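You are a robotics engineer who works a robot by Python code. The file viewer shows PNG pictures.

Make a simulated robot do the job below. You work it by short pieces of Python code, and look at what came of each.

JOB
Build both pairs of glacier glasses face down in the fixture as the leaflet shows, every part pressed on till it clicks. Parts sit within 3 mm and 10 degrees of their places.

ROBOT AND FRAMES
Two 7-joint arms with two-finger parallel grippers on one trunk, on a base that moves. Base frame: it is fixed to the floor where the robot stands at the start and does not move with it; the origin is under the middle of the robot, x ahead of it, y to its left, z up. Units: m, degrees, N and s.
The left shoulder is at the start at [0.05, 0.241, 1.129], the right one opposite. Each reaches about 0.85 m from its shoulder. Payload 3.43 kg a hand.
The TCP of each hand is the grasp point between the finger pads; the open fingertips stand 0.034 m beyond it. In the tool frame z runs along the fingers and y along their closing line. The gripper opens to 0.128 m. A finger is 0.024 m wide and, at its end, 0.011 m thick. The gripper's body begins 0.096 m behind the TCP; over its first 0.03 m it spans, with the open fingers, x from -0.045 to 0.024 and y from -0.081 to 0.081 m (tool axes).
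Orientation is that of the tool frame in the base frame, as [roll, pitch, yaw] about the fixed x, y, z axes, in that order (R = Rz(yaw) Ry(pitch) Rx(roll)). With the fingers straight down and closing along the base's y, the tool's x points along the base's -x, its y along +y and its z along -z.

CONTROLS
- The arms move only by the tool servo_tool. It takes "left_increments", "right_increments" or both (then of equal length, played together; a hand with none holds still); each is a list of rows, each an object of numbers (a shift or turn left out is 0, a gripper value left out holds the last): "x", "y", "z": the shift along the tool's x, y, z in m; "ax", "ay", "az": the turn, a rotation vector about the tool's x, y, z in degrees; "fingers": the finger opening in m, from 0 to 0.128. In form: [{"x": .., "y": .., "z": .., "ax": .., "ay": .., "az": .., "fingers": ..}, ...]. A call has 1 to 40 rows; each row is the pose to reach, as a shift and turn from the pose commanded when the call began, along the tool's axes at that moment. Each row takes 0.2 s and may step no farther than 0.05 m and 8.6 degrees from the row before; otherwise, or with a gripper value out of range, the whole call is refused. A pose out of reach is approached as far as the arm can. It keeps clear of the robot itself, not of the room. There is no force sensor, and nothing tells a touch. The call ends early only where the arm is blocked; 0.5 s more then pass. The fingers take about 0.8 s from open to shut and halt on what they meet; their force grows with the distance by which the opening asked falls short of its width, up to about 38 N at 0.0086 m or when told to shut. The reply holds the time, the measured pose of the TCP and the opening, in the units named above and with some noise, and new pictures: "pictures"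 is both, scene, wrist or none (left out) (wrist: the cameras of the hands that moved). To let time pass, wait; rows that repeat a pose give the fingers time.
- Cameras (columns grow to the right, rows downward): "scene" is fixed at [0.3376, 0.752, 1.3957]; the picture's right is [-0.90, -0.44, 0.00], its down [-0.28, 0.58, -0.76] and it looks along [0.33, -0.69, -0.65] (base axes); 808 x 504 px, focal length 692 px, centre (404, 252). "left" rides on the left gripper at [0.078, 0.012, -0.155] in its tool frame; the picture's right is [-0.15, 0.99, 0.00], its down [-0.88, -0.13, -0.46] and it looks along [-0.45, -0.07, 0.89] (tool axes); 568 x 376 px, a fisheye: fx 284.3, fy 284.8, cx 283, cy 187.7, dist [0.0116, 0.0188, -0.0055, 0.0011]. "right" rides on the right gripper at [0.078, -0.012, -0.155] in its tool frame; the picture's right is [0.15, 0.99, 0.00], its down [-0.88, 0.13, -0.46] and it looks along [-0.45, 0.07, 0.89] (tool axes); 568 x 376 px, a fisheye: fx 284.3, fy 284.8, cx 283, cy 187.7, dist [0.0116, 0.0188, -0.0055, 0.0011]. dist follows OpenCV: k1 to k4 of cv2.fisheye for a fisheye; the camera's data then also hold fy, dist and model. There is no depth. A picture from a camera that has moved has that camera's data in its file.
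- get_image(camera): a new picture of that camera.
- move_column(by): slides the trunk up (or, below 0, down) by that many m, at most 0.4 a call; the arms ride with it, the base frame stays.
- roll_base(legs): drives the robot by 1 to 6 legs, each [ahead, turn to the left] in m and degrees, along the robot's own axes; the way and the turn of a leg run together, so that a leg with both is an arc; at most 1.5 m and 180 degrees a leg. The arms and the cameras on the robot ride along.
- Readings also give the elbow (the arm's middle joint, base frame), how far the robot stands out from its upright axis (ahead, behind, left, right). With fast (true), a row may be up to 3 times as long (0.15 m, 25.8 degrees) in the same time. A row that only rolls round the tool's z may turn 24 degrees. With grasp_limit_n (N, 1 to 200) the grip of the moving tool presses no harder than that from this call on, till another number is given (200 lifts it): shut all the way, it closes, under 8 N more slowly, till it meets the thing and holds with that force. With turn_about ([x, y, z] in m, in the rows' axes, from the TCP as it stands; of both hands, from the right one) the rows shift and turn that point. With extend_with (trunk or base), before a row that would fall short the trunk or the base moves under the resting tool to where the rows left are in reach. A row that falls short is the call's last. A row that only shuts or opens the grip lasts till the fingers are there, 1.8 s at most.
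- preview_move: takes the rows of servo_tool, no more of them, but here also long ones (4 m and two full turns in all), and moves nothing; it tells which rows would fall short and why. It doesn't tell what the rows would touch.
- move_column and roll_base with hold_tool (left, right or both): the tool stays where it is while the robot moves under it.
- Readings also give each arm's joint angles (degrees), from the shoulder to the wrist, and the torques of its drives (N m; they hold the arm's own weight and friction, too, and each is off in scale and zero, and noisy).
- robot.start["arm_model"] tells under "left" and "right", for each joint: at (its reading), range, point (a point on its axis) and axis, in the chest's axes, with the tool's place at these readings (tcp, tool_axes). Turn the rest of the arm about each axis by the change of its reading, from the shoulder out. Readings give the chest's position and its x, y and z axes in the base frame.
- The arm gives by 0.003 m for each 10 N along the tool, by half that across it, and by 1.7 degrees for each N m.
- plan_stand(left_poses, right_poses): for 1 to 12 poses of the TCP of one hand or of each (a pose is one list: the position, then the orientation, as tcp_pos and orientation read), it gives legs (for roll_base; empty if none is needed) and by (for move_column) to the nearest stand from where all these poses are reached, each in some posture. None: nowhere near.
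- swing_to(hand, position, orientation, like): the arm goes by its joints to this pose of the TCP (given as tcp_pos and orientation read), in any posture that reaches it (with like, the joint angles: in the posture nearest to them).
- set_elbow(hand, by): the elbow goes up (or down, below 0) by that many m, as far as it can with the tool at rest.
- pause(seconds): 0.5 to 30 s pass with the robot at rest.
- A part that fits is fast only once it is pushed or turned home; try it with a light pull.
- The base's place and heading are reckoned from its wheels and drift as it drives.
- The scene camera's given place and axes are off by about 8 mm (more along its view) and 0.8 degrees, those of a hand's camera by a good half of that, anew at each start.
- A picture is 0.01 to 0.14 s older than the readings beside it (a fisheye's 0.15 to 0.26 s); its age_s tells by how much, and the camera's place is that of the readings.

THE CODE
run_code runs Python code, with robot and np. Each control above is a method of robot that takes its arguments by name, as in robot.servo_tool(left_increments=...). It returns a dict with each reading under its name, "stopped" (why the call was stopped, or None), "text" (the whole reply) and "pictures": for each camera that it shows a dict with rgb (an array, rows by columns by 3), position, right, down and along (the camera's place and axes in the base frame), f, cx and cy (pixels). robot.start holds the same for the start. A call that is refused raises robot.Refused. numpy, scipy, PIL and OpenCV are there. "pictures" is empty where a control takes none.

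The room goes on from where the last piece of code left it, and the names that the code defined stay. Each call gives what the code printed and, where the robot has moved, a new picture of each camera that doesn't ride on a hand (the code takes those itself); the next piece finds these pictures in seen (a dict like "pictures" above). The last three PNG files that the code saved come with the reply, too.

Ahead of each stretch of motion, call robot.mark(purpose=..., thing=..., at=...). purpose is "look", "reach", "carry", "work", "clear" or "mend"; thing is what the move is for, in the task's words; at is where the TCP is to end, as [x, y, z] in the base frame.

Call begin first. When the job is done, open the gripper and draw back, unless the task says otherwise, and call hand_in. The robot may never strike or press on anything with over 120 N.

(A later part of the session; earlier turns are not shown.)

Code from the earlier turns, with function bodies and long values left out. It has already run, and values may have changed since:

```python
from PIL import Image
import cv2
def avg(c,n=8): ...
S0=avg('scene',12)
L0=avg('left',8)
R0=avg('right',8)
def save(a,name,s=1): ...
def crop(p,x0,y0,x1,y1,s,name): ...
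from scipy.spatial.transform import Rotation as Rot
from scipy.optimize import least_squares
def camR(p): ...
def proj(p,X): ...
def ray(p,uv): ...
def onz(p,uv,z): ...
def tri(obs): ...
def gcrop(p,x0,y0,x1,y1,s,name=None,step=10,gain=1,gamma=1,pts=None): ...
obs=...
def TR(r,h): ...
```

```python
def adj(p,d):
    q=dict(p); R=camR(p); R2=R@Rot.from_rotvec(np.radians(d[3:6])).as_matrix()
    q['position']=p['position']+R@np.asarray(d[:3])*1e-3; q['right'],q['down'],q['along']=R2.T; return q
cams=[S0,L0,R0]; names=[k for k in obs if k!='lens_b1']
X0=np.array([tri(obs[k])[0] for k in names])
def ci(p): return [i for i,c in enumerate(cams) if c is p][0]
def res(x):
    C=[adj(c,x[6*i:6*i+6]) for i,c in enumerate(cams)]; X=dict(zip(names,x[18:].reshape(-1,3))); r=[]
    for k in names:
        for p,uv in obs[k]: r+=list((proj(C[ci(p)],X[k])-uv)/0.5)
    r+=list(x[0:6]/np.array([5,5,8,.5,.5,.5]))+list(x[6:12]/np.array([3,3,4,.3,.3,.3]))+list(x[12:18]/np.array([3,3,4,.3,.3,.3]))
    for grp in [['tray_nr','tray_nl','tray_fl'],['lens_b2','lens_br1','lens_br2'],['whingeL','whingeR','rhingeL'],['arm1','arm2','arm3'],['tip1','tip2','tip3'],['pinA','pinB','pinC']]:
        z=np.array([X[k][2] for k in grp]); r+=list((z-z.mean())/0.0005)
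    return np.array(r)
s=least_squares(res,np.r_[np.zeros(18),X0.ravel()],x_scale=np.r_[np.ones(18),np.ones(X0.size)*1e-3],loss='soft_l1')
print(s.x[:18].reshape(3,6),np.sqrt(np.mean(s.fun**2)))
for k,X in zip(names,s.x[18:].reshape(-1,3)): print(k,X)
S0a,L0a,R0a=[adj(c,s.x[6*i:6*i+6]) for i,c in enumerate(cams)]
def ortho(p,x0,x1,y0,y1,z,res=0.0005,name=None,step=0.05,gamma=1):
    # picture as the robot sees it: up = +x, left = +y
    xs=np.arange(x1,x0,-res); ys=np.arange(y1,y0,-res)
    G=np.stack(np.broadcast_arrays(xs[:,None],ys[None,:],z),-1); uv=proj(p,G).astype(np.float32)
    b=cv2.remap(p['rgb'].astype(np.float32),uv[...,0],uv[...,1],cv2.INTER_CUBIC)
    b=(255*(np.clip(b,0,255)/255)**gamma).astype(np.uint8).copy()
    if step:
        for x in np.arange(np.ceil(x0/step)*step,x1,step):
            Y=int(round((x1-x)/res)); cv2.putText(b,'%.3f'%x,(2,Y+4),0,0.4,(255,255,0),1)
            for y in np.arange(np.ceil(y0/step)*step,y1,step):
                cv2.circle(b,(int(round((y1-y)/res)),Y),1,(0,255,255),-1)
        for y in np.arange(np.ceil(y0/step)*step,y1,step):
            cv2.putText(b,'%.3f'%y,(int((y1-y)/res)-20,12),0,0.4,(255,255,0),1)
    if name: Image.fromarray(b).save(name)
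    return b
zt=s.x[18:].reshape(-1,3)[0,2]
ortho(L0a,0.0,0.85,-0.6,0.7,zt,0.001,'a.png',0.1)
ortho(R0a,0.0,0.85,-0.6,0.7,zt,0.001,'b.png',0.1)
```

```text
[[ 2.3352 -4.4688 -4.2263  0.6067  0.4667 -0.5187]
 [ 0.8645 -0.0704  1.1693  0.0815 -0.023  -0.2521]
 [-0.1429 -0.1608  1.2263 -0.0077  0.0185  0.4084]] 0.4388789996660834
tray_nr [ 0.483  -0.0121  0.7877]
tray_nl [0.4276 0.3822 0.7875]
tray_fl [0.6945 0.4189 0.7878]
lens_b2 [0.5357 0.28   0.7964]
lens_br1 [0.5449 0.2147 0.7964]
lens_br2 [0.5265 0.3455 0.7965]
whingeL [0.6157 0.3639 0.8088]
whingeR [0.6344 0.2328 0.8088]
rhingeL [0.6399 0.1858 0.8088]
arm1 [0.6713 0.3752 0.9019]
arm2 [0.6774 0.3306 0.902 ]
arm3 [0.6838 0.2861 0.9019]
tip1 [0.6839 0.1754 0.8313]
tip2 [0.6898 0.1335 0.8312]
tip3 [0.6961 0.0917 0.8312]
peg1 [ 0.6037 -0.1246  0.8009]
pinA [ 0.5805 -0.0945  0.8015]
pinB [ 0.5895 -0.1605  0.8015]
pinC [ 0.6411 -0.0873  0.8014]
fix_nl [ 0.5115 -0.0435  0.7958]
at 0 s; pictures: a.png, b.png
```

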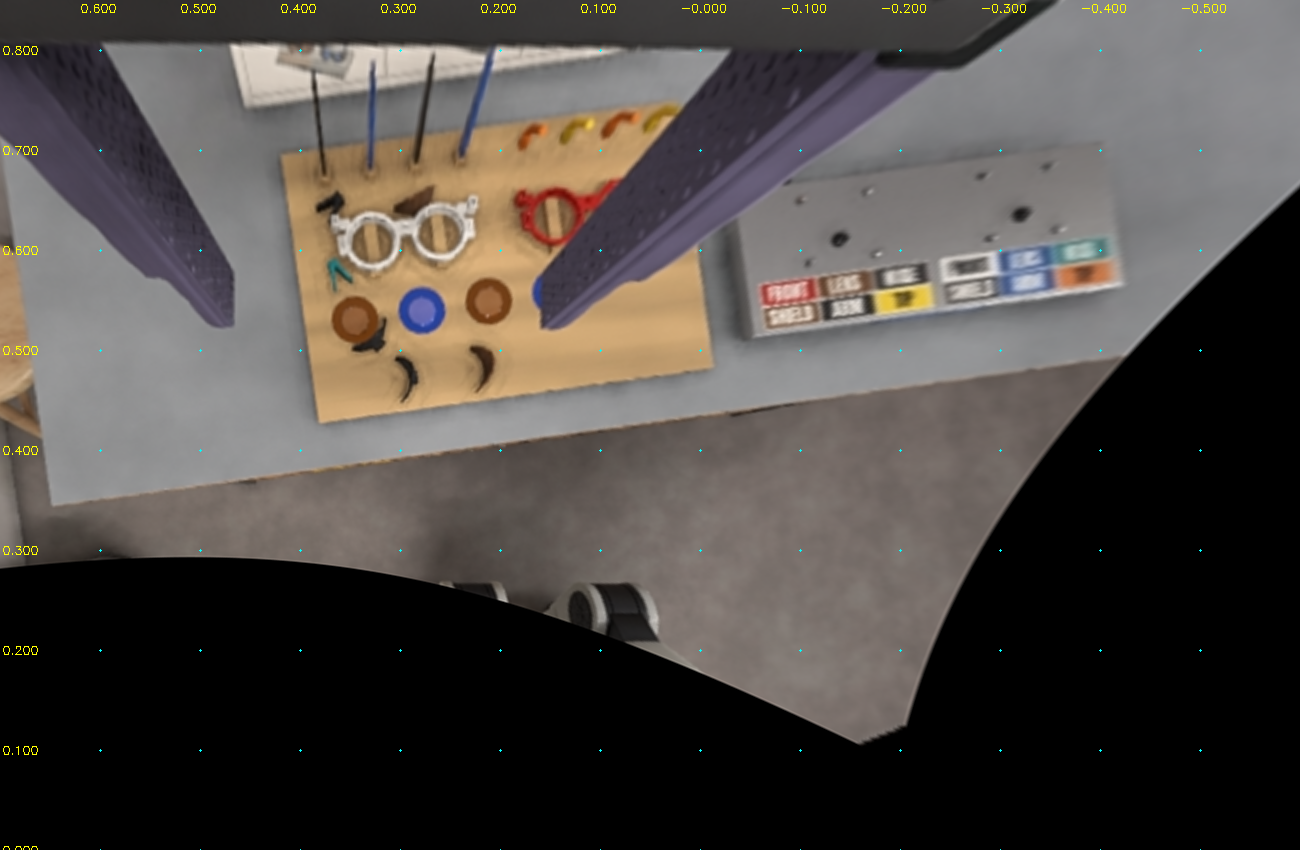

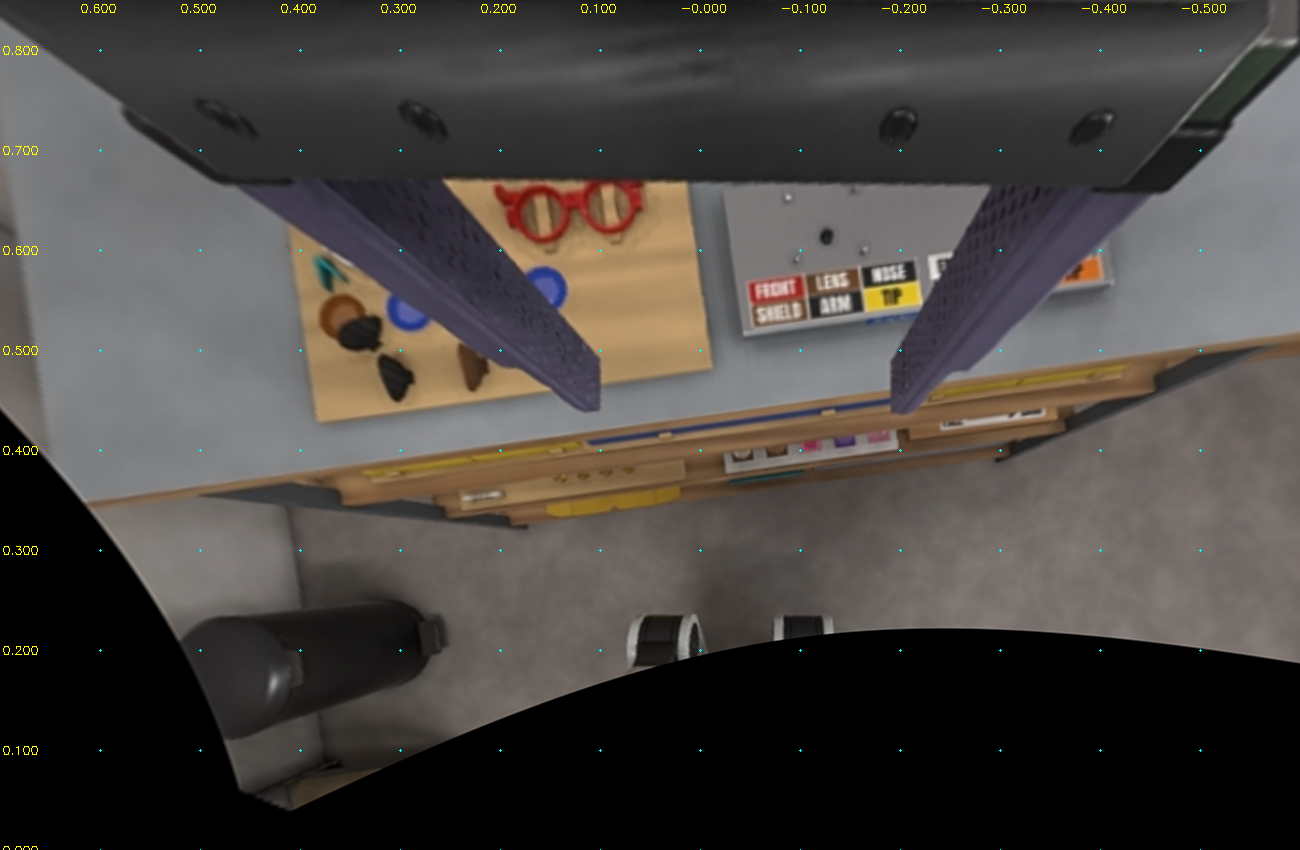

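```python
gcrop(L0,70,0,250,60,6,'a.png',10,gamma=0.7); gcrop(R0,230,0,410,60,6,'b.png',10,gamma=0.7); gcrop(S0,660,340,808,504,5,'c.png',20,gamma=0.7)
def pose(x,y,z,yaw): return [x,y,z,180,0,180+yaw]
PS=[pose(0.671,0.375,0.87,8),pose(0.47,0.29,0.84,8),pose(0.64,0.37,0.84,60),pose(0.685,-0.37,0.96,8),pose(0.685,-0.37,0.84,8),pose(0.64,-0.06,0.84,8),pose(0.70,0.05,0.84,8)]
for kw in [dict(left_poses=PS),dict(right_poses=PS)]:
    try:
        r=robot.plan_stand(**kw); print({k:v for k,v in r.items() if k!='pictures'})
    except Exception as e: print(e)
```

```text
{'stopped': None, 'text': 'legs: [[0.0, -26.6], [0.1677, 0.0], [0.0, -33.4]]\nby: 0.0', 'legs': [[0.0, -26.6], [0.1677, 0.0], [0.0, -33.4]], 'by': 0.0}
{'stopped': None, 'text': 'legs: [[0.0, 26.6], [0.1677, 0.0], [0.0, 33.4]]\nby: 0.0', 'legs': [[0.0, 26.6], [0.1677, 0.0], [0.0, 33.4]], 'by': 0.0}
at 0 s; pictures: scene, a.png, b.png, c.png
```

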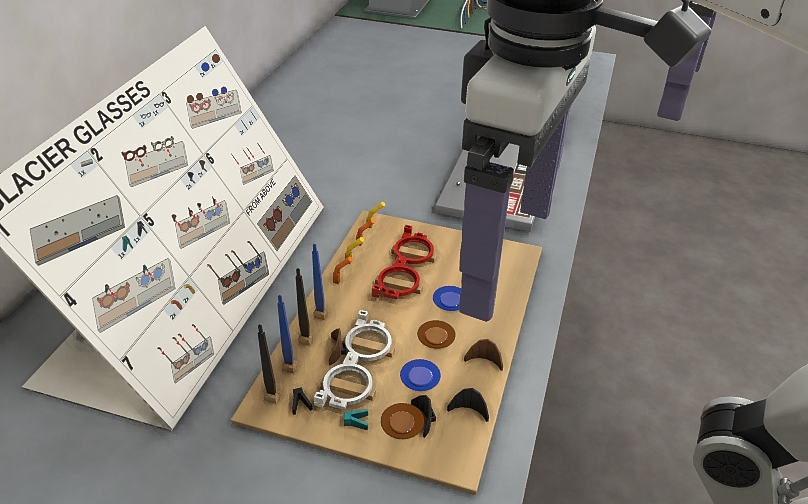

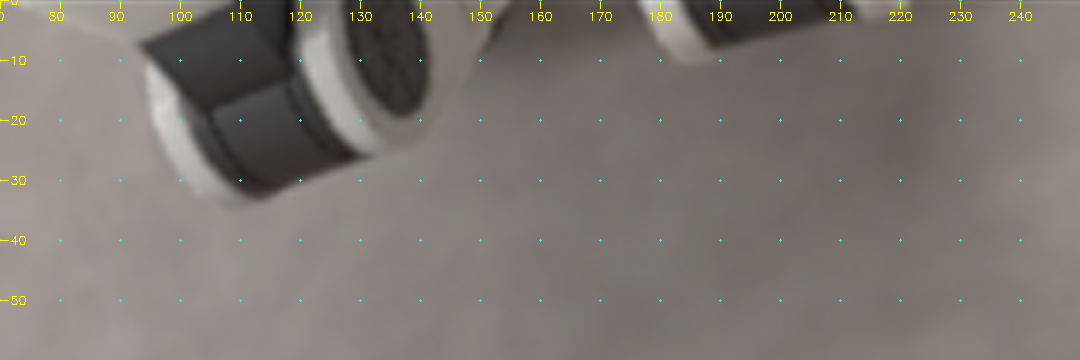

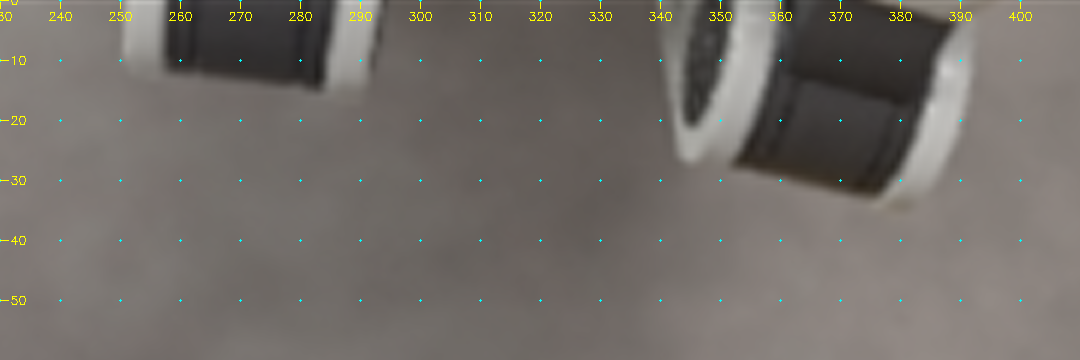

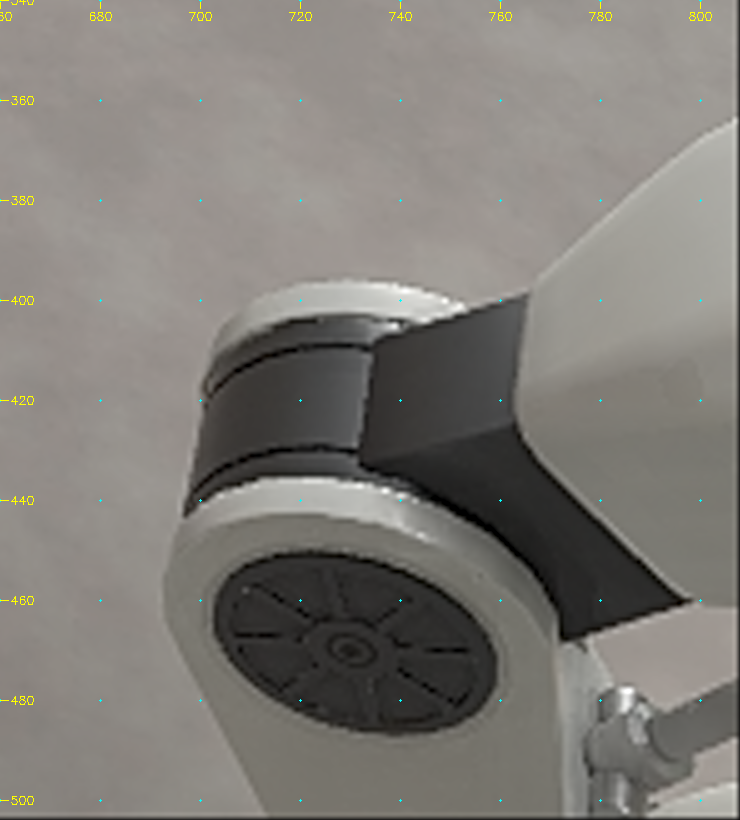

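```python
AM=robot.start['arm_model']
def fk(h,q):
    m=AM[h]; R=np.eye(3); t=np.zeros(3); pts=[]; axs=[]
    for i in range(7):
        a=np.array(m['axis'][i]); a=a/np.linalg.norm(a); p=np.array(m['point'][i])
        pts.append(R@p+t); axs.append(R@a)
        Ri=Rot.from_rotvec(a*np.radians(q[i]-m['at'][i])).as_matrix()
        t=R@(p-Ri@p)+t; R=R@Ri
    return R@np.array(m['tcp'])+t, R@np.array(m['tool_axes']).T, np.array(pts),np.array(axs)
def ik(h,p,Rt,q0,it=60):
    rg=np.array(AM[h]['range']); mid=rg.mean(1); half=(rg[:,1]-rg[:,0])/2; q=np.array(q0,float)
    for k in range(it):
        t,R,pts,axs=fk(h,q)
        e=np.r_[p-t,0.3*Rot.from_matrix(Rt@R.T).as_rotvec()]
        J=np.vstack([np.cross(axs,t-pts).T,0.3*axs.T])
        Ji=J.T@np.linalg.inv(J@J.T+1e-4*np.eye(6))
        n=(q-mid)/half; g=-0.3*n**5
        dq=Ji@e+(np.eye(7)-Ji@J)@g*(k<it-8)
        dq*=min(1,0.3/np.abs(dq).max())
        q=np.clip(q+np.degrees(dq),rg[:,0],rg[:,1])
    t,R,pts,axs=fk(h,q)
    return q,np.linalg.norm(p-t)+0.3*np.linalg.norm(Rot.from_matrix(Rt@R.T).as_rotvec()),np.minimum(q-rg[:,0],rg[:,1]-q)
def Rdown(yaw): return Rot.from_euler('xyz',[180,0,180+yaw],degrees=True).as_matrix()
key=[(0.671,0.375,0.87,8),(0.47,0.29,0.83,8),(0.64,0.37,0.83,8),(0.685,-0.37,0.98,8),(0.685,-0.37,0.83,8),(0.64,-0.06,0.83,8),(0.70,0.05,0.84,8)]
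def evalstand(h,x0,y0,th,zc=1.129,verbose=False):
    Rb=Rot.from_euler('z',th,degrees=True).as_matrix(); out=[]
    for (x,y,z,yaw) in key:
        p=Rb.T@(np.array([x,y,z])-[x0,y0,zc]); q,e,m=ik(h,p,Rb.T@Rdown(yaw),AM[h]['at'],40)
        w=p+[0,0,0.236]; d=np.linalg.norm(w-np.array(AM[h]['point'][1]))
        out.append((e,m.min(),d))
        if verbose: print((x,y,z),q.round(0),round(e,4),round(d,3))
    o=np.array(out); return o[:,0].max().round(4),o[:,1].min().round(0),o[:,2].max().round(3)
for h,st in [('left',(0.15,-0.075,-60)),('left',(0.19,-0.12,-45)),('left',(0.21,-0.16,-30)),('left',(0.22,-0.2,-15)),('right',(0.15,0.075,60)),('right',(0.17,0.12,45)),('right',(0.17,0.16,35))]:
    print(h,st,evalstand(h,*st,verbose=True))
```

```text
(0.671, 0.375, 0.87) [ -61.   27.  102.   87.   60. -112.   -7.] 0.0 0.471
(0.47, 0.29, 0.83) [ -59.  -15.  101.  127.   66. -109.   -7.] 0.0 0.307
(0.64, 0.37, 0.83) [ -58.   20.   99.   92.   59. -109.   -8.] 0.0 0.453
(0.685, -0.37, 0.98) [-53. 139.  46.  82. 120. -79.  95.] 0.0 0.487
(0.685, -0.37, 0.83) [-66. 142.  38.  83. 117. -58.  96.] 0.0002 0.483
(0.64, -0.06, 0.83) [ -46.   57.   46.  135.   70. -102.   87.] 0.0 0.271
(0.7, 0.05, 0.84) [ -52.   43.   66.  124.   69. -108.   57.] 0.0 0.324
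left (0.15, -0.075, -60) (np.float64(0.0002), np.float64(0.0), np.float64(0.487))
(0.671, 0.375, 0.87) [ -57.   37.   92.   92.   62. -112.   -4.] 0.0 0.453
(0.47, 0.29, 0.83) [ -60.   -6.   94.  131.   67. -109.   -7.] 0.0 0.292
(0.64, 0.37, 0.83) [ -55.   29.   89.   97.   60. -109.   -6.] 0.0 0.435
(0.685, -0.37, 0.98) [-63. 147.  63.  81. 116. -82.  98.] 0.0516 0.489
(0.685, -0.37, 0.83) [-66. 147.  49.  84. 113. -60. 100.] 0.1297 0.486
(0.64, -0.06, 0.83) [-30.  79.  19. 137.  75. -90.  95.] 0.0 0.263
(0.7, 0.05, 0.84) [ -46.   57.   51.  126.   72. -103.   62.] 0.0 0.311
left (0.19, -0.12, -45) (np.float64(0.1297), np.float64(0.0), np.float64(0.489))
(0.671, 0.375, 0.87) [ -49.   53.   77.   90.   65. -110.   -1.] 0.0 0.461
(0.47, 0.29, 0.83) [ -59.   11.   84.  131.   67. -109.   -2.] 0.0 0.29
(0.64, 0.37, 0.83) [ -49.   45.   75.   95.   62. -107.   -2.] 0.0 0.441
(0.685, -0.37, 0.98) [-66. 147.  74.  80. 112. -84.  98.] 0.209 0.509
(0.685, -0.37, 0.83) [-66. 147.  58.  85. 109. -62. 100.] 0.2785 0.506
(0.64, -0.06, 0.83) [-42. 123.  18. 132.  91. -53.  97.] 0.0 0.286
(0.7, 0.05, 0.84) [-27.  79.  23. 122.  79. -91.  65.] 0.0 0.331
left (0.21, -0.16, -30) (np.float64(0.2785), np.float64(0.0), np.float64(0.509))
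(0.671, 0.375, 0.87) [ -33.   73.   47.   80.   73. -100.    1.] 0.0 0.492
(0.47, 0.29, 0.83) [ -55.   33.   71.  127.   67. -108.    4.] 0.0 0.31
(0.64, 0.37, 0.83) [-37.  65.  50.  87.  69. -99.   1.] 0.0 0.471
(0.685, -0.37, 0.98) [-66. 147.  76.  82. 113. -82.  95.] 0.344 0.534
(0.685, -0.37, 0.83) [-66. 147.  63.  88. 107. -62.  98.] 0.4032 0.531
(0.64, -0.06, 0.83) [-54. 136.  33. 123.  97. -52.  87.] 0.0 0.326
(0.7, 0.05, 0.84) [-44. 123.  20. 112. 103. -56.  59.] 0.0 0.374
left (0.22, -0.2, -15) (np.float64(0.4032), np.float64(0.0), np.float64(0.534))
(0.671, 0.375, 0.87) [ 91.  49. -95.  86. -89.  85. -92.] 0.0 0.475
(0.47, 0.29, 0.83) [ 86.  48. -98. 126. -99.  82. -49.] 0.0 0.311
(0.64, 0.37, 0.83) [ 85.  49. -94.  91. -93.  82. -86.] 0.0 0.456
(0.685, -0.37, 0.98) [  87.  147.  -76.   84.  -89.  103. -172.] 0.1344 0.483
(0.685, -0.37, 0.83) [  86.  147. -103.   85.  -85.   75. -172.] 0.1331 0.48
(0.64, -0.06, 0.83) [  49.  134.  -89.  135.  -90.   49. -126.] 0.0 0.27
(0.7, 0.05, 0.84) [  54.  111.  -74.  123.  -90.   68. -114.] 0.0 0.325
right (0.15, 0.075, 60) (np.float64(0.1344), np.float64(0.0), np.float64(0.483))
(0.671, 0.375, 0.87) [ 92.  32. -98.  81. -87.  84. -94.] 0.0 0.49
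(0.47, 0.29, 0.83) [  89.   32. -102.  123.  -97.   80.  -51.] 0.0 0.325
(0.64, 0.37, 0.83) [ 87.  32. -98.  87. -92.  81. -88.] 0.0 0.471
(0.685, -0.37, 0.98) [  83.  136.  -75.   85.  -86.  101. -172.] 0.1106 0.479
(0.685, -0.37, 0.83) [  88.  135. -102.   86.  -87.   77. -172.] 0.1093 0.475
(0.64, -0.06, 0.83) [  49.  119.  -78.  134.  -93.   60. -125.] 0.0 0.275
(0.7, 0.05, 0.84) [  62.   92.  -73.  121.  -95.   80. -114.] 0.0 0.335
right (0.17, 0.12, 45) (np.float64(0.1106), np.float64(0.0), np.float64(0.49))
(0.671, 0.375, 0.87) [ 93.  23. -99.  77. -86.  83. -99.] 0.0 0.501
(0.47, 0.29, 0.83) [  90.   26. -103.  123.  -97.   79.  -56.] 0.0 0.328
(0.64, 0.37, 0.83) [ 88.  23. -99.  84. -91.  80. -92.] 0.0 0.482
(0.685, -0.37, 0.98) [  76.  121.  -71.   78.  -85.   99. -172.] 0.1208 0.501
(0.685, -0.37, 0.83) [  88.  120. -101.   79.  -86.   77. -172.] 0.1188 0.497
(0.64, -0.06, 0.83) [  51.  107.  -72.  128.  -94.   68. -129.] 0.0 0.302
(0.7, 0.05, 0.84) [  71.   81.  -80.  115.  -96.   84. -119.] 0.0 0.36
right (0.17, 0.16, 35) (np.float64(0.1208), np.float64(0.0), np.float64(0.501))
at 0 s; pictures: none, as the robot has not moved
```

```python
rng=np.random.default_rng(0)
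def allik(h,p,Rt,n=30):
    rg=np.array(AM[h]['range']); S=[]
    for i in range(n):
        q,e,m=ik(h,p,Rt,rng.uniform(rg[:,0],rg[:,1]),70)
        if e<1e-3: S.append((m.min(),q))
    S.sort(key=lambda a:-a[0]); out=[]
    for m,q in S:
        if all(np.abs(q-o[1]).max()>60 for o in out): out.append((m,q))
    return out
def branch(h,x0,y0,th,zc=1.129,dyaw=0):
    Rb=Rot.from_euler('z',th,degrees=True).as_matrix()
    p=Rb.T@(np.array([0.62,0.0,0.85])-[x0,y0,zc])
    for m,q0 in allik(h,p,Rb.T@Rdown(8+dyaw),24):
        print(' branch',q0.round(0),round(m))
        for (x,y,z,yaw) in key:
            p=Rb.T@(np.array([x,y,z])-[x0,y0,zc]); q,e,mm=ik(h,p,Rb.T@Rdown(yaw+dyaw),q0,50)
            print('     ',(x,y,z),q.round(0),round(e,3),round(mm.min()))
print('left'); branch('left',0.197,-0.24,-9)
print('right'); branch('right',0.137,0.186,25)
```

```text
left
 branch [  84.   69.  -92.  120.  -95.   85. -112.] 24
      (0.671, 0.375, 0.87) [  77.   84.  -79.   61.  -90.   87. -172.] 0.072 0
      (0.47, 0.29, 0.83) [  57.  122.  -86.  116.  -85.   61. -170.] 0.0 2
      (0.64, 0.37, 0.83) [  62.   89.  -74.   69.  -86.   79. -172.] 0.059 0
      (0.685, -0.37, 0.98) [ 106.   -3.  -99.   61.  -72.   90. -100.] 0.0 20
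      (0.685, -0.37, 0.83) [ 87.  -3. -98.  62. -89.  81. -98.] 0.0 20
      (0.64, -0.06, 0.83) [  84.   57.  -95.  114.  -97.   82. -105.] 0.0 30
      (0.7, 0.05, 0.84) [  83.   66.  -91.  100.  -94.   84. -129.] 0.0 31
 branch [ 73.  69. -79. 120.  82. -89.  68.] 24
      (0.671, 0.375, 0.87) [ 70.  83. -71.  61.  88. -88.  -6.] 0.0 27
      (0.47, 0.29, 0.83) [ 53. 122. -84. 116.  97. -59.  10.] 0.0 25
      (0.64, 0.37, 0.83) [ 57.  89. -69.  69.  94. -79.  -3.] 0.0 36
      (0.685, -0.37, 0.98) [102.  -3. -93.  61. 102. -93.  81.] 0.0 20
      (0.685, -0.37, 0.83) [ 83.  -2. -92.  62.  85. -86.  82.] 0.0 21
      (0.64, -0.06, 0.83) [ 80.  57. -90. 114.  82. -85.  75.] 0.0 30
      (0.7, 0.05, 0.84) [ 78.  66. -84. 100.  84. -86.  51.] 0.0 29
 branch [-46. 128.  26. 120. 101. -56.  67.] 19
      (0.671, 0.375, 0.87) [-39. 105.  13.  61. 114. -73.  -9.] 0.0 27
      (0.47, 0.29, 0.83) [ 42. 123. -79. 116. 101. -53.   9.] 0.0 24
      (0.64, 0.37, 0.83) [  7.  88. -17.  69.  91. -81.  -3.] 0.0 34
      (0.685, -0.37, 0.98) [-66. 147.  76.  80. 113. -82.  88.] 0.365 0
      (0.685, -0.37, 0.83) [-66. 147.  63.  86. 107. -63.  91.] 0.423 0
      (0.64, -0.06, 0.83) [-57. 138.  35. 114. 102. -53.  74.] 0.0 9
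      (0.7, 0.05, 0.84) [-53. 129.  27. 100. 110. -56.  47.] 0.0 13
right
 branch [  59.   81.  -65.  120.  -97.   87. -124.] 24
      (0.671, 0.375, 0.87) [  91.   10.  -98.   60.  -85.   84. -112.] 0.0 31
      (0.47, 0.29, 0.83) [  90.   22. -103.  115.  -95.   79.  -69.] 0.0 29
      (0.64, 0.37, 0.83) [  87.   12.  -98.   69.  -89.   81. -106.] 0.0 34
      (0.685, -0.37, 0.98) [  40.  101.  -37.   62.  -84.   97. -172.] 0.137 0
      (0.685, -0.37, 0.83) [  63.   97.  -81.   63.  -78.   75. -172.] 0.138 0
      (0.64, -0.06, 0.83) [  53.   88.  -64.  114.  -96.   80. -136.] 0.0 30
      (0.7, 0.05, 0.84) [  82.   65.  -89.  100.  -95.   84. -128.] 0.0 31
 branch [ 62.  81. -68. 120.  83. -87.  56.] 24
      (0.671, 0.375, 0.87) [ 88.  10. -91.  60.  89. -88.  68.] 0.0 27
      (0.47, 0.29, 0.83) [ 86.  23. -98. 115.  83. -83. 110.] 0.0 29
      (0.64, 0.37, 0.83) [ 83.  12. -91.  69.  85. -85.  74.] 0.0 30
      (0.685, -0.37, 0.98) [ 27. 106. -34.  61. 105. -92. -19.] 0.0 23
      (0.685, -0.37, 0.83) [ 50.  97. -72.  63. 104. -73. -19.] 0.0 42
      (0.64, -0.06, 0.83) [ 54.  88. -65. 114.  84. -80.  44.] 0.0 30
      (0.7, 0.05, 0.84) [ 77.  65. -83. 100.  84. -86.  51.] 0.0 29
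 branch [-33. 115.  13. 120.  98. -60.  55.] 24
      (0.671, 0.375, 0.87) [-66. 147.  61.  74. 114. -69.  71.] 0.309 0
      (0.47, 0.29, 0.83) [-66. 147.  61. 119.  94. -61. 112.] 0.186 0
      (0.64, 0.37, 0.83) [-66. 147.  58.  81. 111. -63.  77.] 0.311 0
      (0.685, -0.37, 0.98) [ 22. 108. -33.  61. 110. -89. -20.] 0.0 26
      (0.685, -0.37, 0.83) [ 30.  99. -57.  63. 110. -70. -20.] 0.0 45
      (0.64, -0.06, 0.83) [-24. 105.   3. 114.  94. -64.  44.] 0.0 30
      (0.7, 0.05, 0.84) [-53. 130.  27. 100. 111. -56.  48.] 0.0 13
 branch [122. -21. 134. 120.  75.  51. 115.] 2
      (0.671, 0.375, 0.87) [117. -23. 147.  71.  54.  62. 172.] 0.182 0
      (0.47, 0.29, 0.83) [152. -23. 147. 144.  99.  37. 146.] 0.621 0
      (0.64, 0.37, 0.83) [119. -23. 147.  83.  58.  53. 172.] 0.272 0
      (0.685, -0.37, 0.98) [117.  35.  94.  62.  61.  84. 103.] 0.0 31
      (0.685, -0.37, 0.83) [ 93.  37. 105.  63.  80.  76.  99.] 0.0 39
      (0.64, -0.06, 0.83) [109. -15. 121. 114.  83.  59. 105.] 0.0 8
      (0.7, 0.05, 0.84) [111. -23. 128. 100.  73.  60. 132.] 0.005 0
at 0 s; pictures: none, as the robot has not moved
```

```python
robot.mark(purpose="reach",thing="stand at the tray and the fixture",at=[0.683,-0.04,1.076])
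r=robot.roll_base(legs=[[0,-53.7],[0.28,0],[0,36.7]])
print(r['text'])
S1=avg('scene',6); L1=avg('left',6); R1=avg('right',6)
save(L1['rgb'],'a.png',2.5); save(R1['rgb'],'b.png',2.5)
print(L1['position'],R1['position'])
```

```text
t: 6.2
left_tcp_pos: [0.6745, -0.0472, 1.0748]
left_orientation: [-180.0, 0.0, 162.6]
left_gripper_width: 0.1279
left_joint angles: [-32.3, 129.9, 43.8, 95.9, 123.1, -90.3, 31.5]
left_joint torques: [9.88, 6.9, 5.19, -3.26, -0.1, -0.14, 0.12]
left_elbow: [0.4663, 0.1697, 1.2969]
right_tcp_pos: [0.4867, -0.4029, 1.0623]
right_orientation: [-179.9, 0.0, 162.3]
right_gripper_width: 0.128
right_joint angles: [101.6, 23.6, -70.9, 106.0, -72.3, 109.2, -92.7]
right_joint torques: [12.96, 1.03, 7.11, -1.71, -0.04, -0.22, 0.03]
right_elbow: [0.3718, -0.6612, 1.1943]
trunk travel left (down, up): [-0.3, 0.101]
robot x, y, heading: [0.1582, -0.2267, -17.6]
stands out: [0.486, 0.28, 0.544, 0.411]
chest position: [0.1575, -0.2269, 1.1285]
chest axes: [[0.9533, -0.3019, 0.0], [0.3019, 0.9533, 0.0002], [0.0, -0.0002, 1.0]]
[ 0.6052 -0.0134  1.2305] [ 0.408  -0.3903  1.2184]
at 6 s; pictures: scene, a.png, b.png
```

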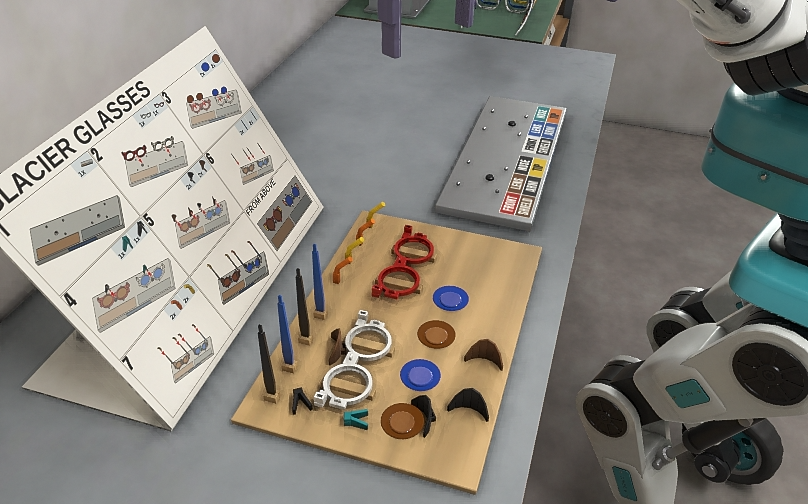

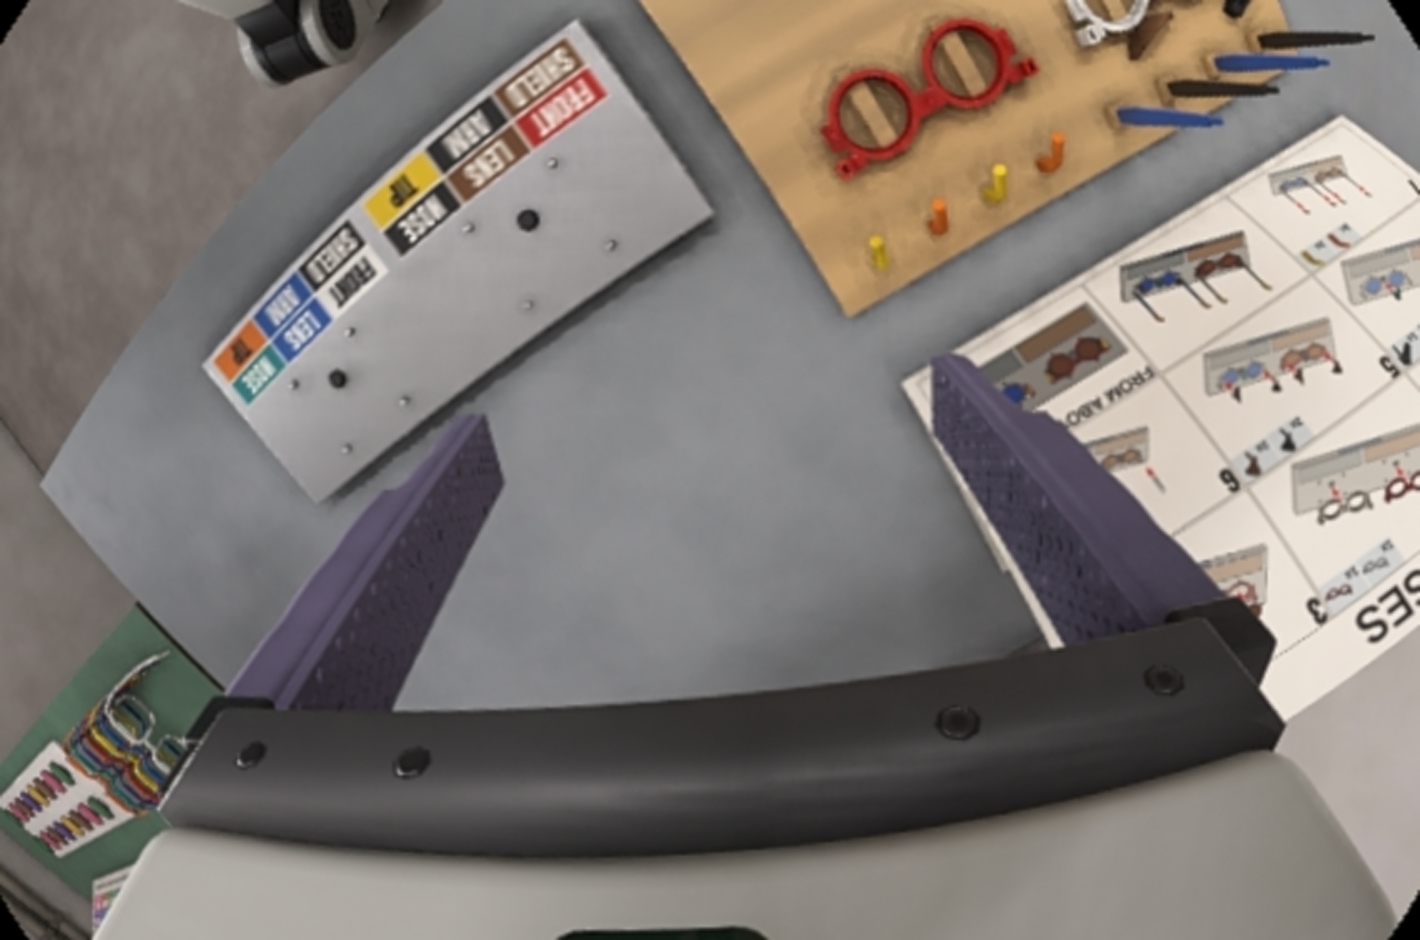

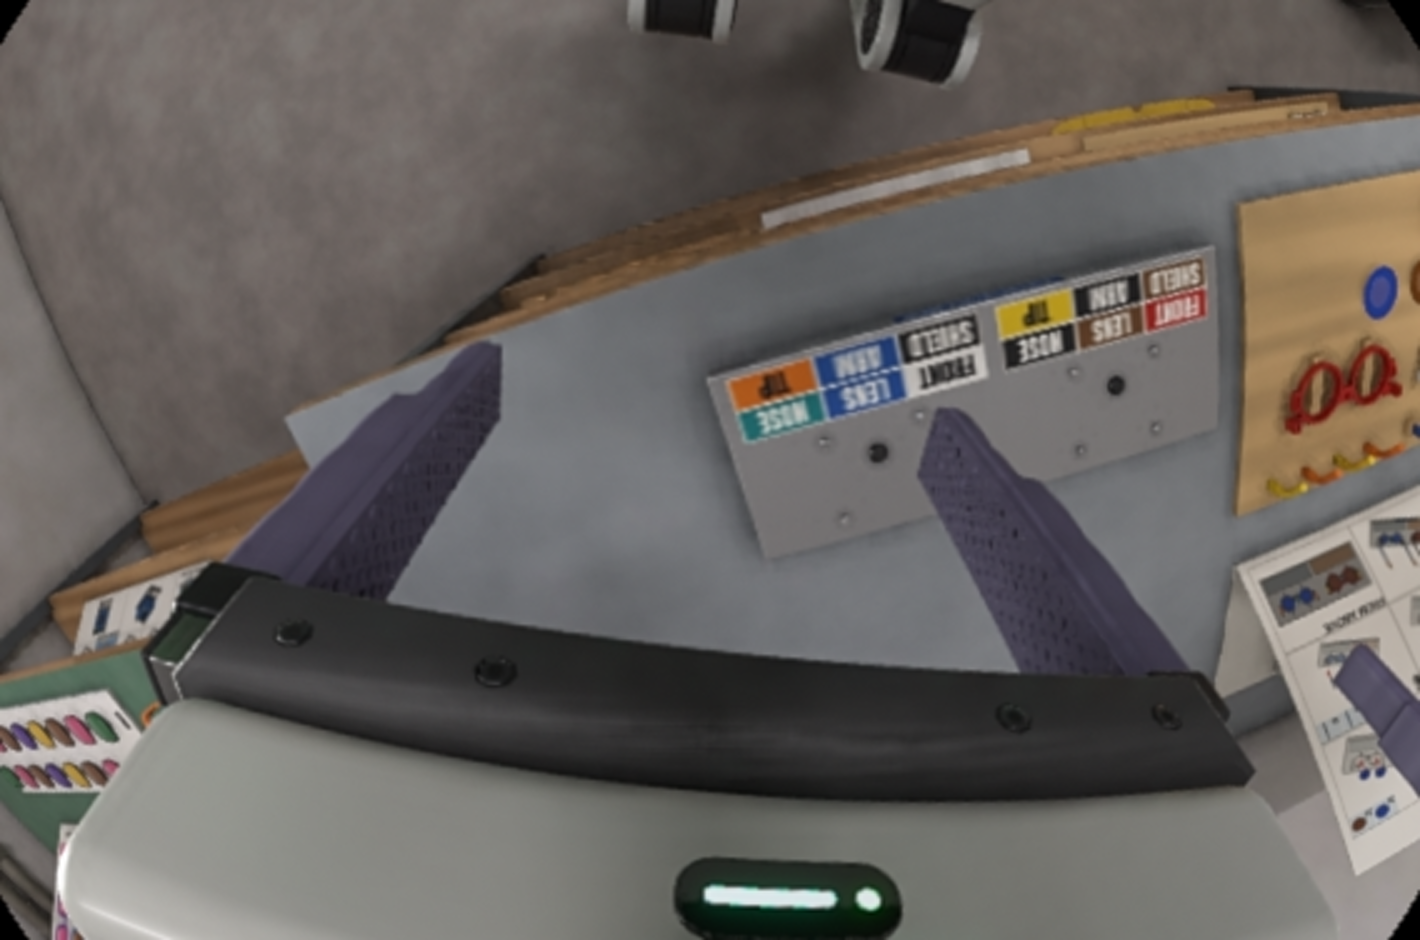

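```python
az=np.radians(8.4); ti=np.radians(27.11)
def mount0(sg):
    al=np.array([-np.sin(ti)*np.cos(az),-sg*np.sin(ti)*np.sin(az),np.cos(ti)]); rt=np.array([-sg*np.sin(az),np.cos(az),0]); dn=np.cross(al,rt)
    return -al*0.174, np.array([rt,dn,al]).T
M0={'left':mount0(1),'right':mount0(-1)}
def handpose(p,h='left'):
    m,Rm=M0[h]; R=camR(p)@Rm.T; return p['position']-R@m,R
for p,h in [(L0,'left'),(L1,'left'),(R0,'right'),(R1,'right')]:
    t,R=handpose(p,h); print(t,Rot.from_matrix(R).as_euler('xyz',degrees=True))
t,R=handpose(L1)
tips=np.array([[sx*0.012,sy*yy,0.034] for sx in(-1,1) for sy in(-1,1) for yy in (0.064,0.075)])
uv=proj(L1,t+tips@R.T)
a=gcrop(L1,150,150,220,230,10,None,10,gamma=0.7,pts=uv); b=gcrop(L1,355,125,425,205,10,None,10,gamma=0.7,pts=uv)
Image.fromarray(np.hstack([a,b])).save('a.png')
gcrop(L1,70,0,300,210,7,'b.png',10)
gcrop(S1,420,85,580,240,9,'c.png',10)
```

```text
[0.4416 0.3277 1.0754] [ 179.993     0.013  -179.9508]
[ 0.6766 -0.0481  1.0757] [179.9924   0.0476 162.4724]
[ 0.3682 -0.0666  1.0645] [ 179.9305    0.0038 -179.9564]
[ 0.4861 -0.4029  1.0634] [179.9774  -0.0879 162.3602]
at 6 s; pictures: a.png, b.png, c.png
```

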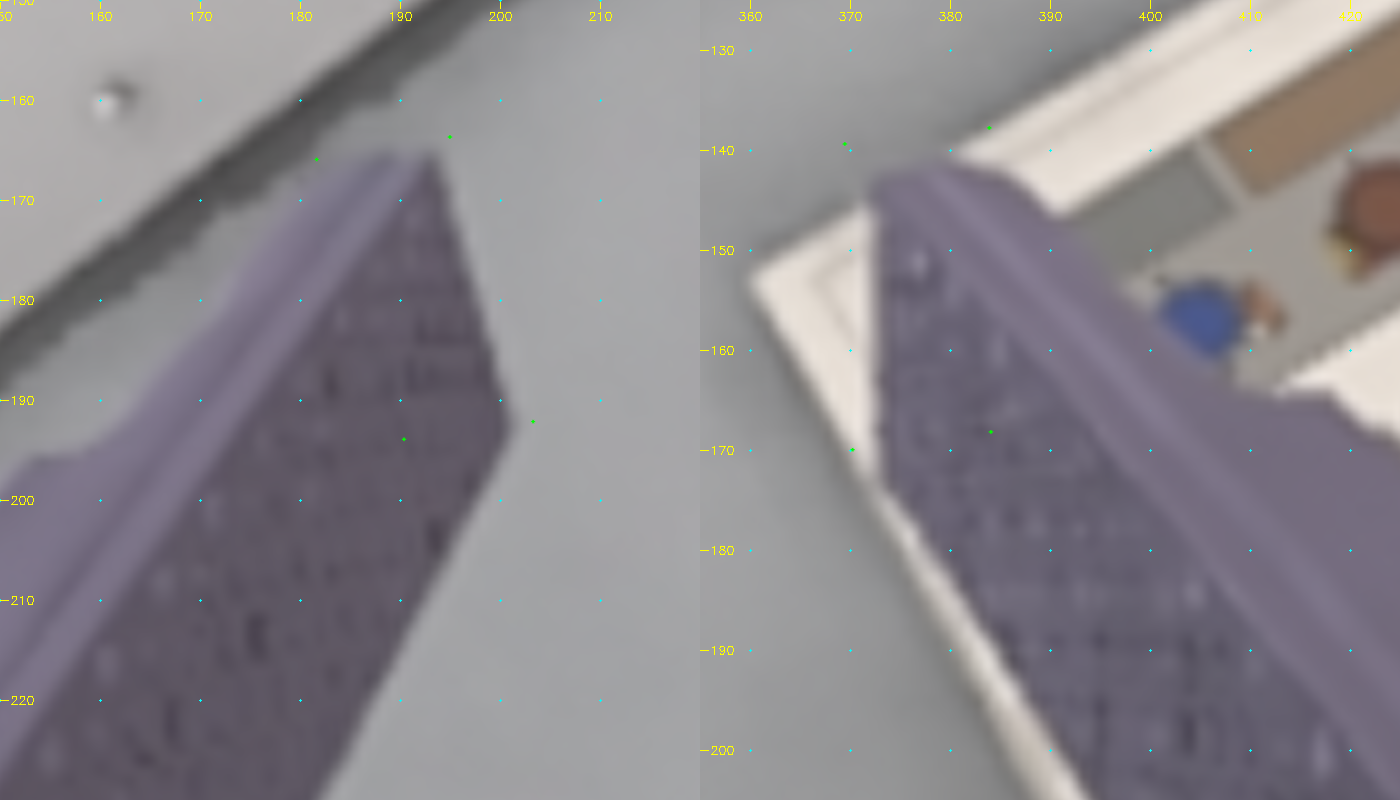

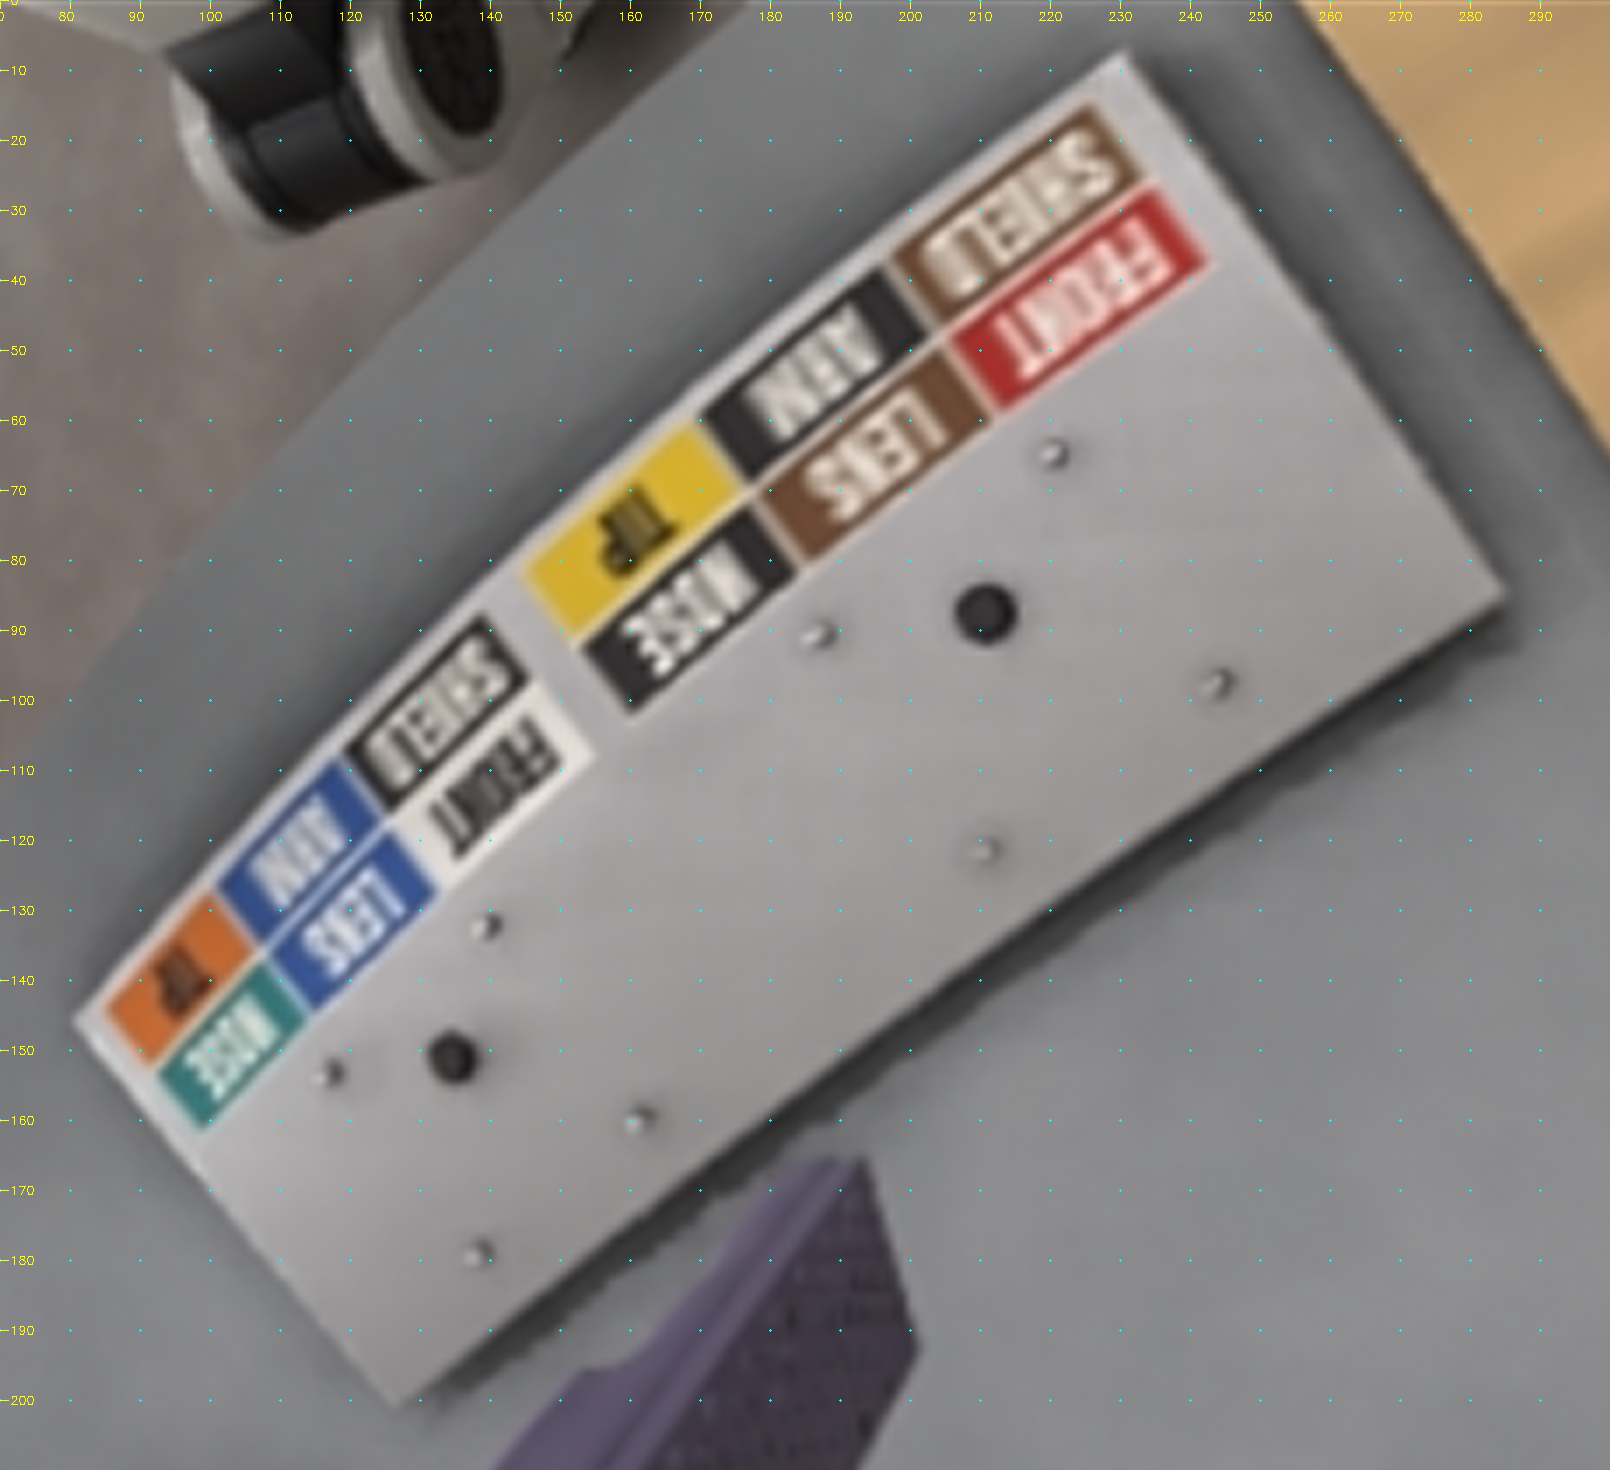

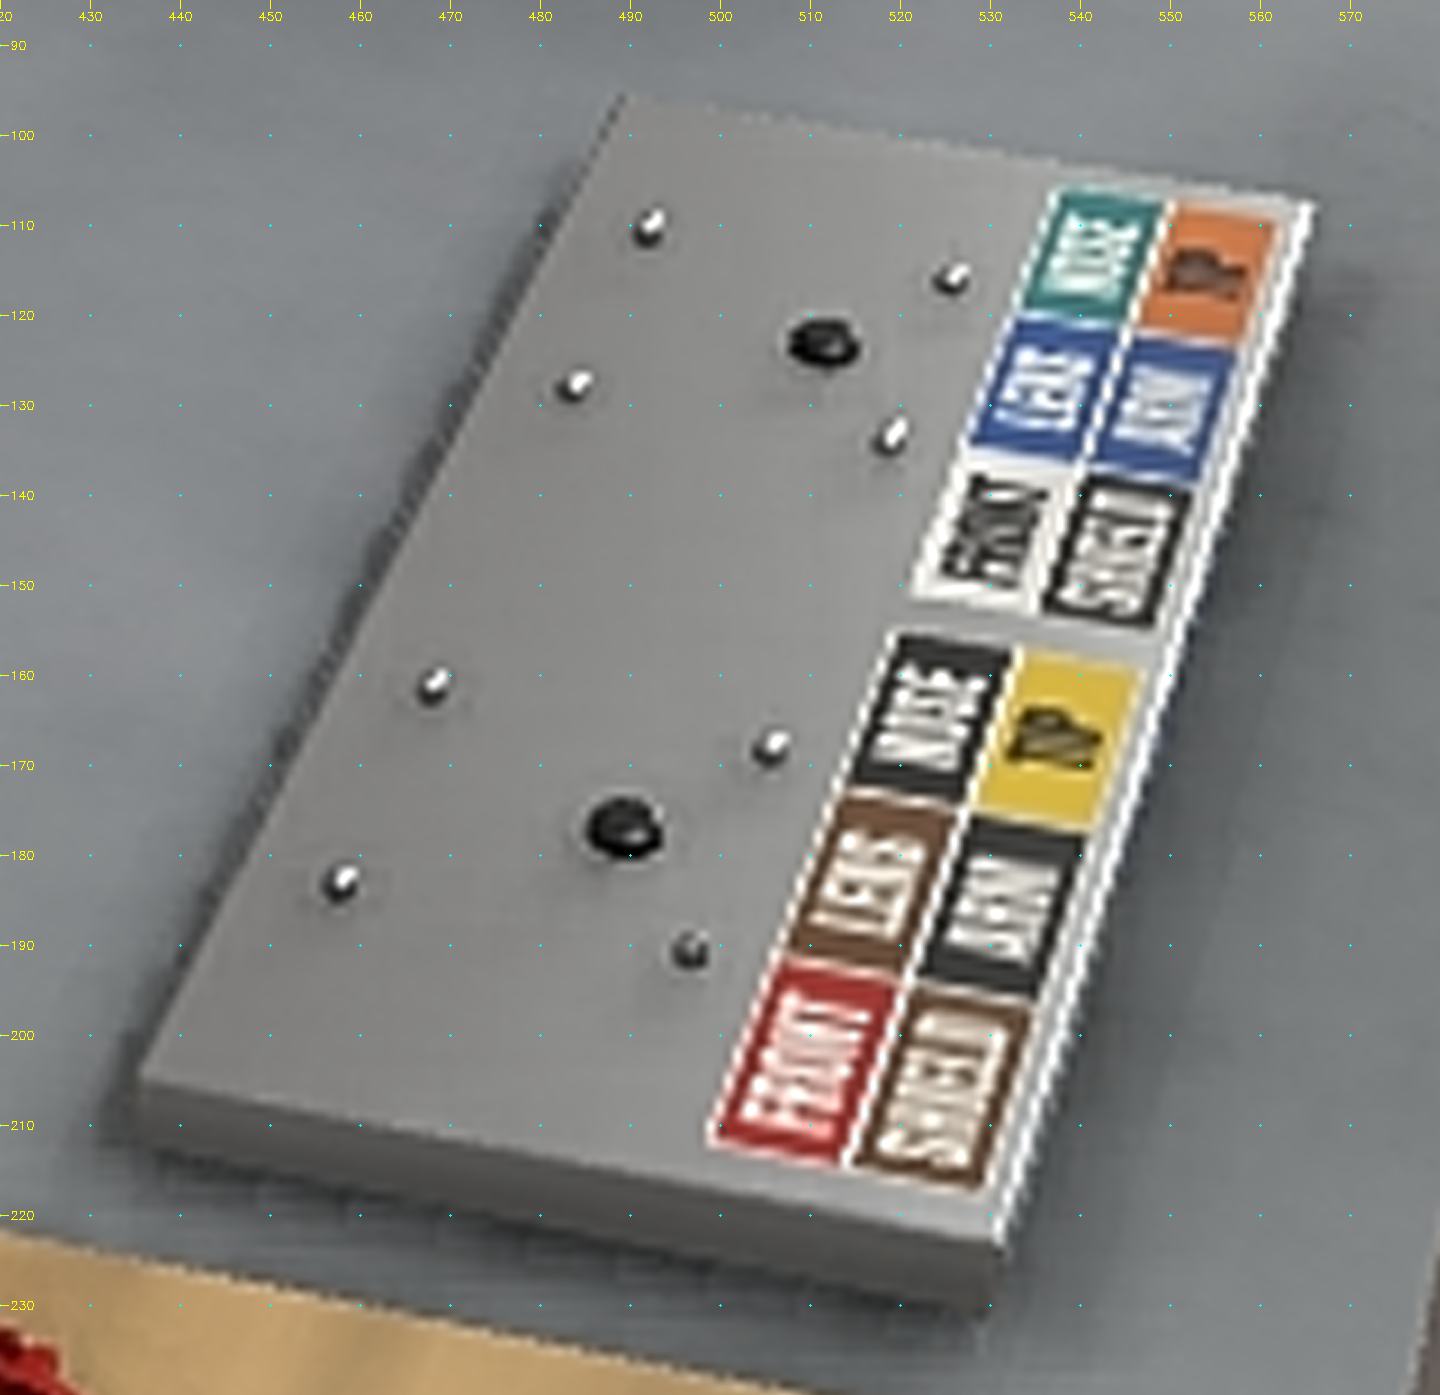

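```python
gcrop(L1,310,0,560,135,7,'a.png',10)
gcrop(R1,275,70,568,235,6,'b.png',10)
gcrop(S1,320,190,480,320,10,'c.png',10)
```

```text
at 6 s; pictures: a.png, b.png, c.png
```

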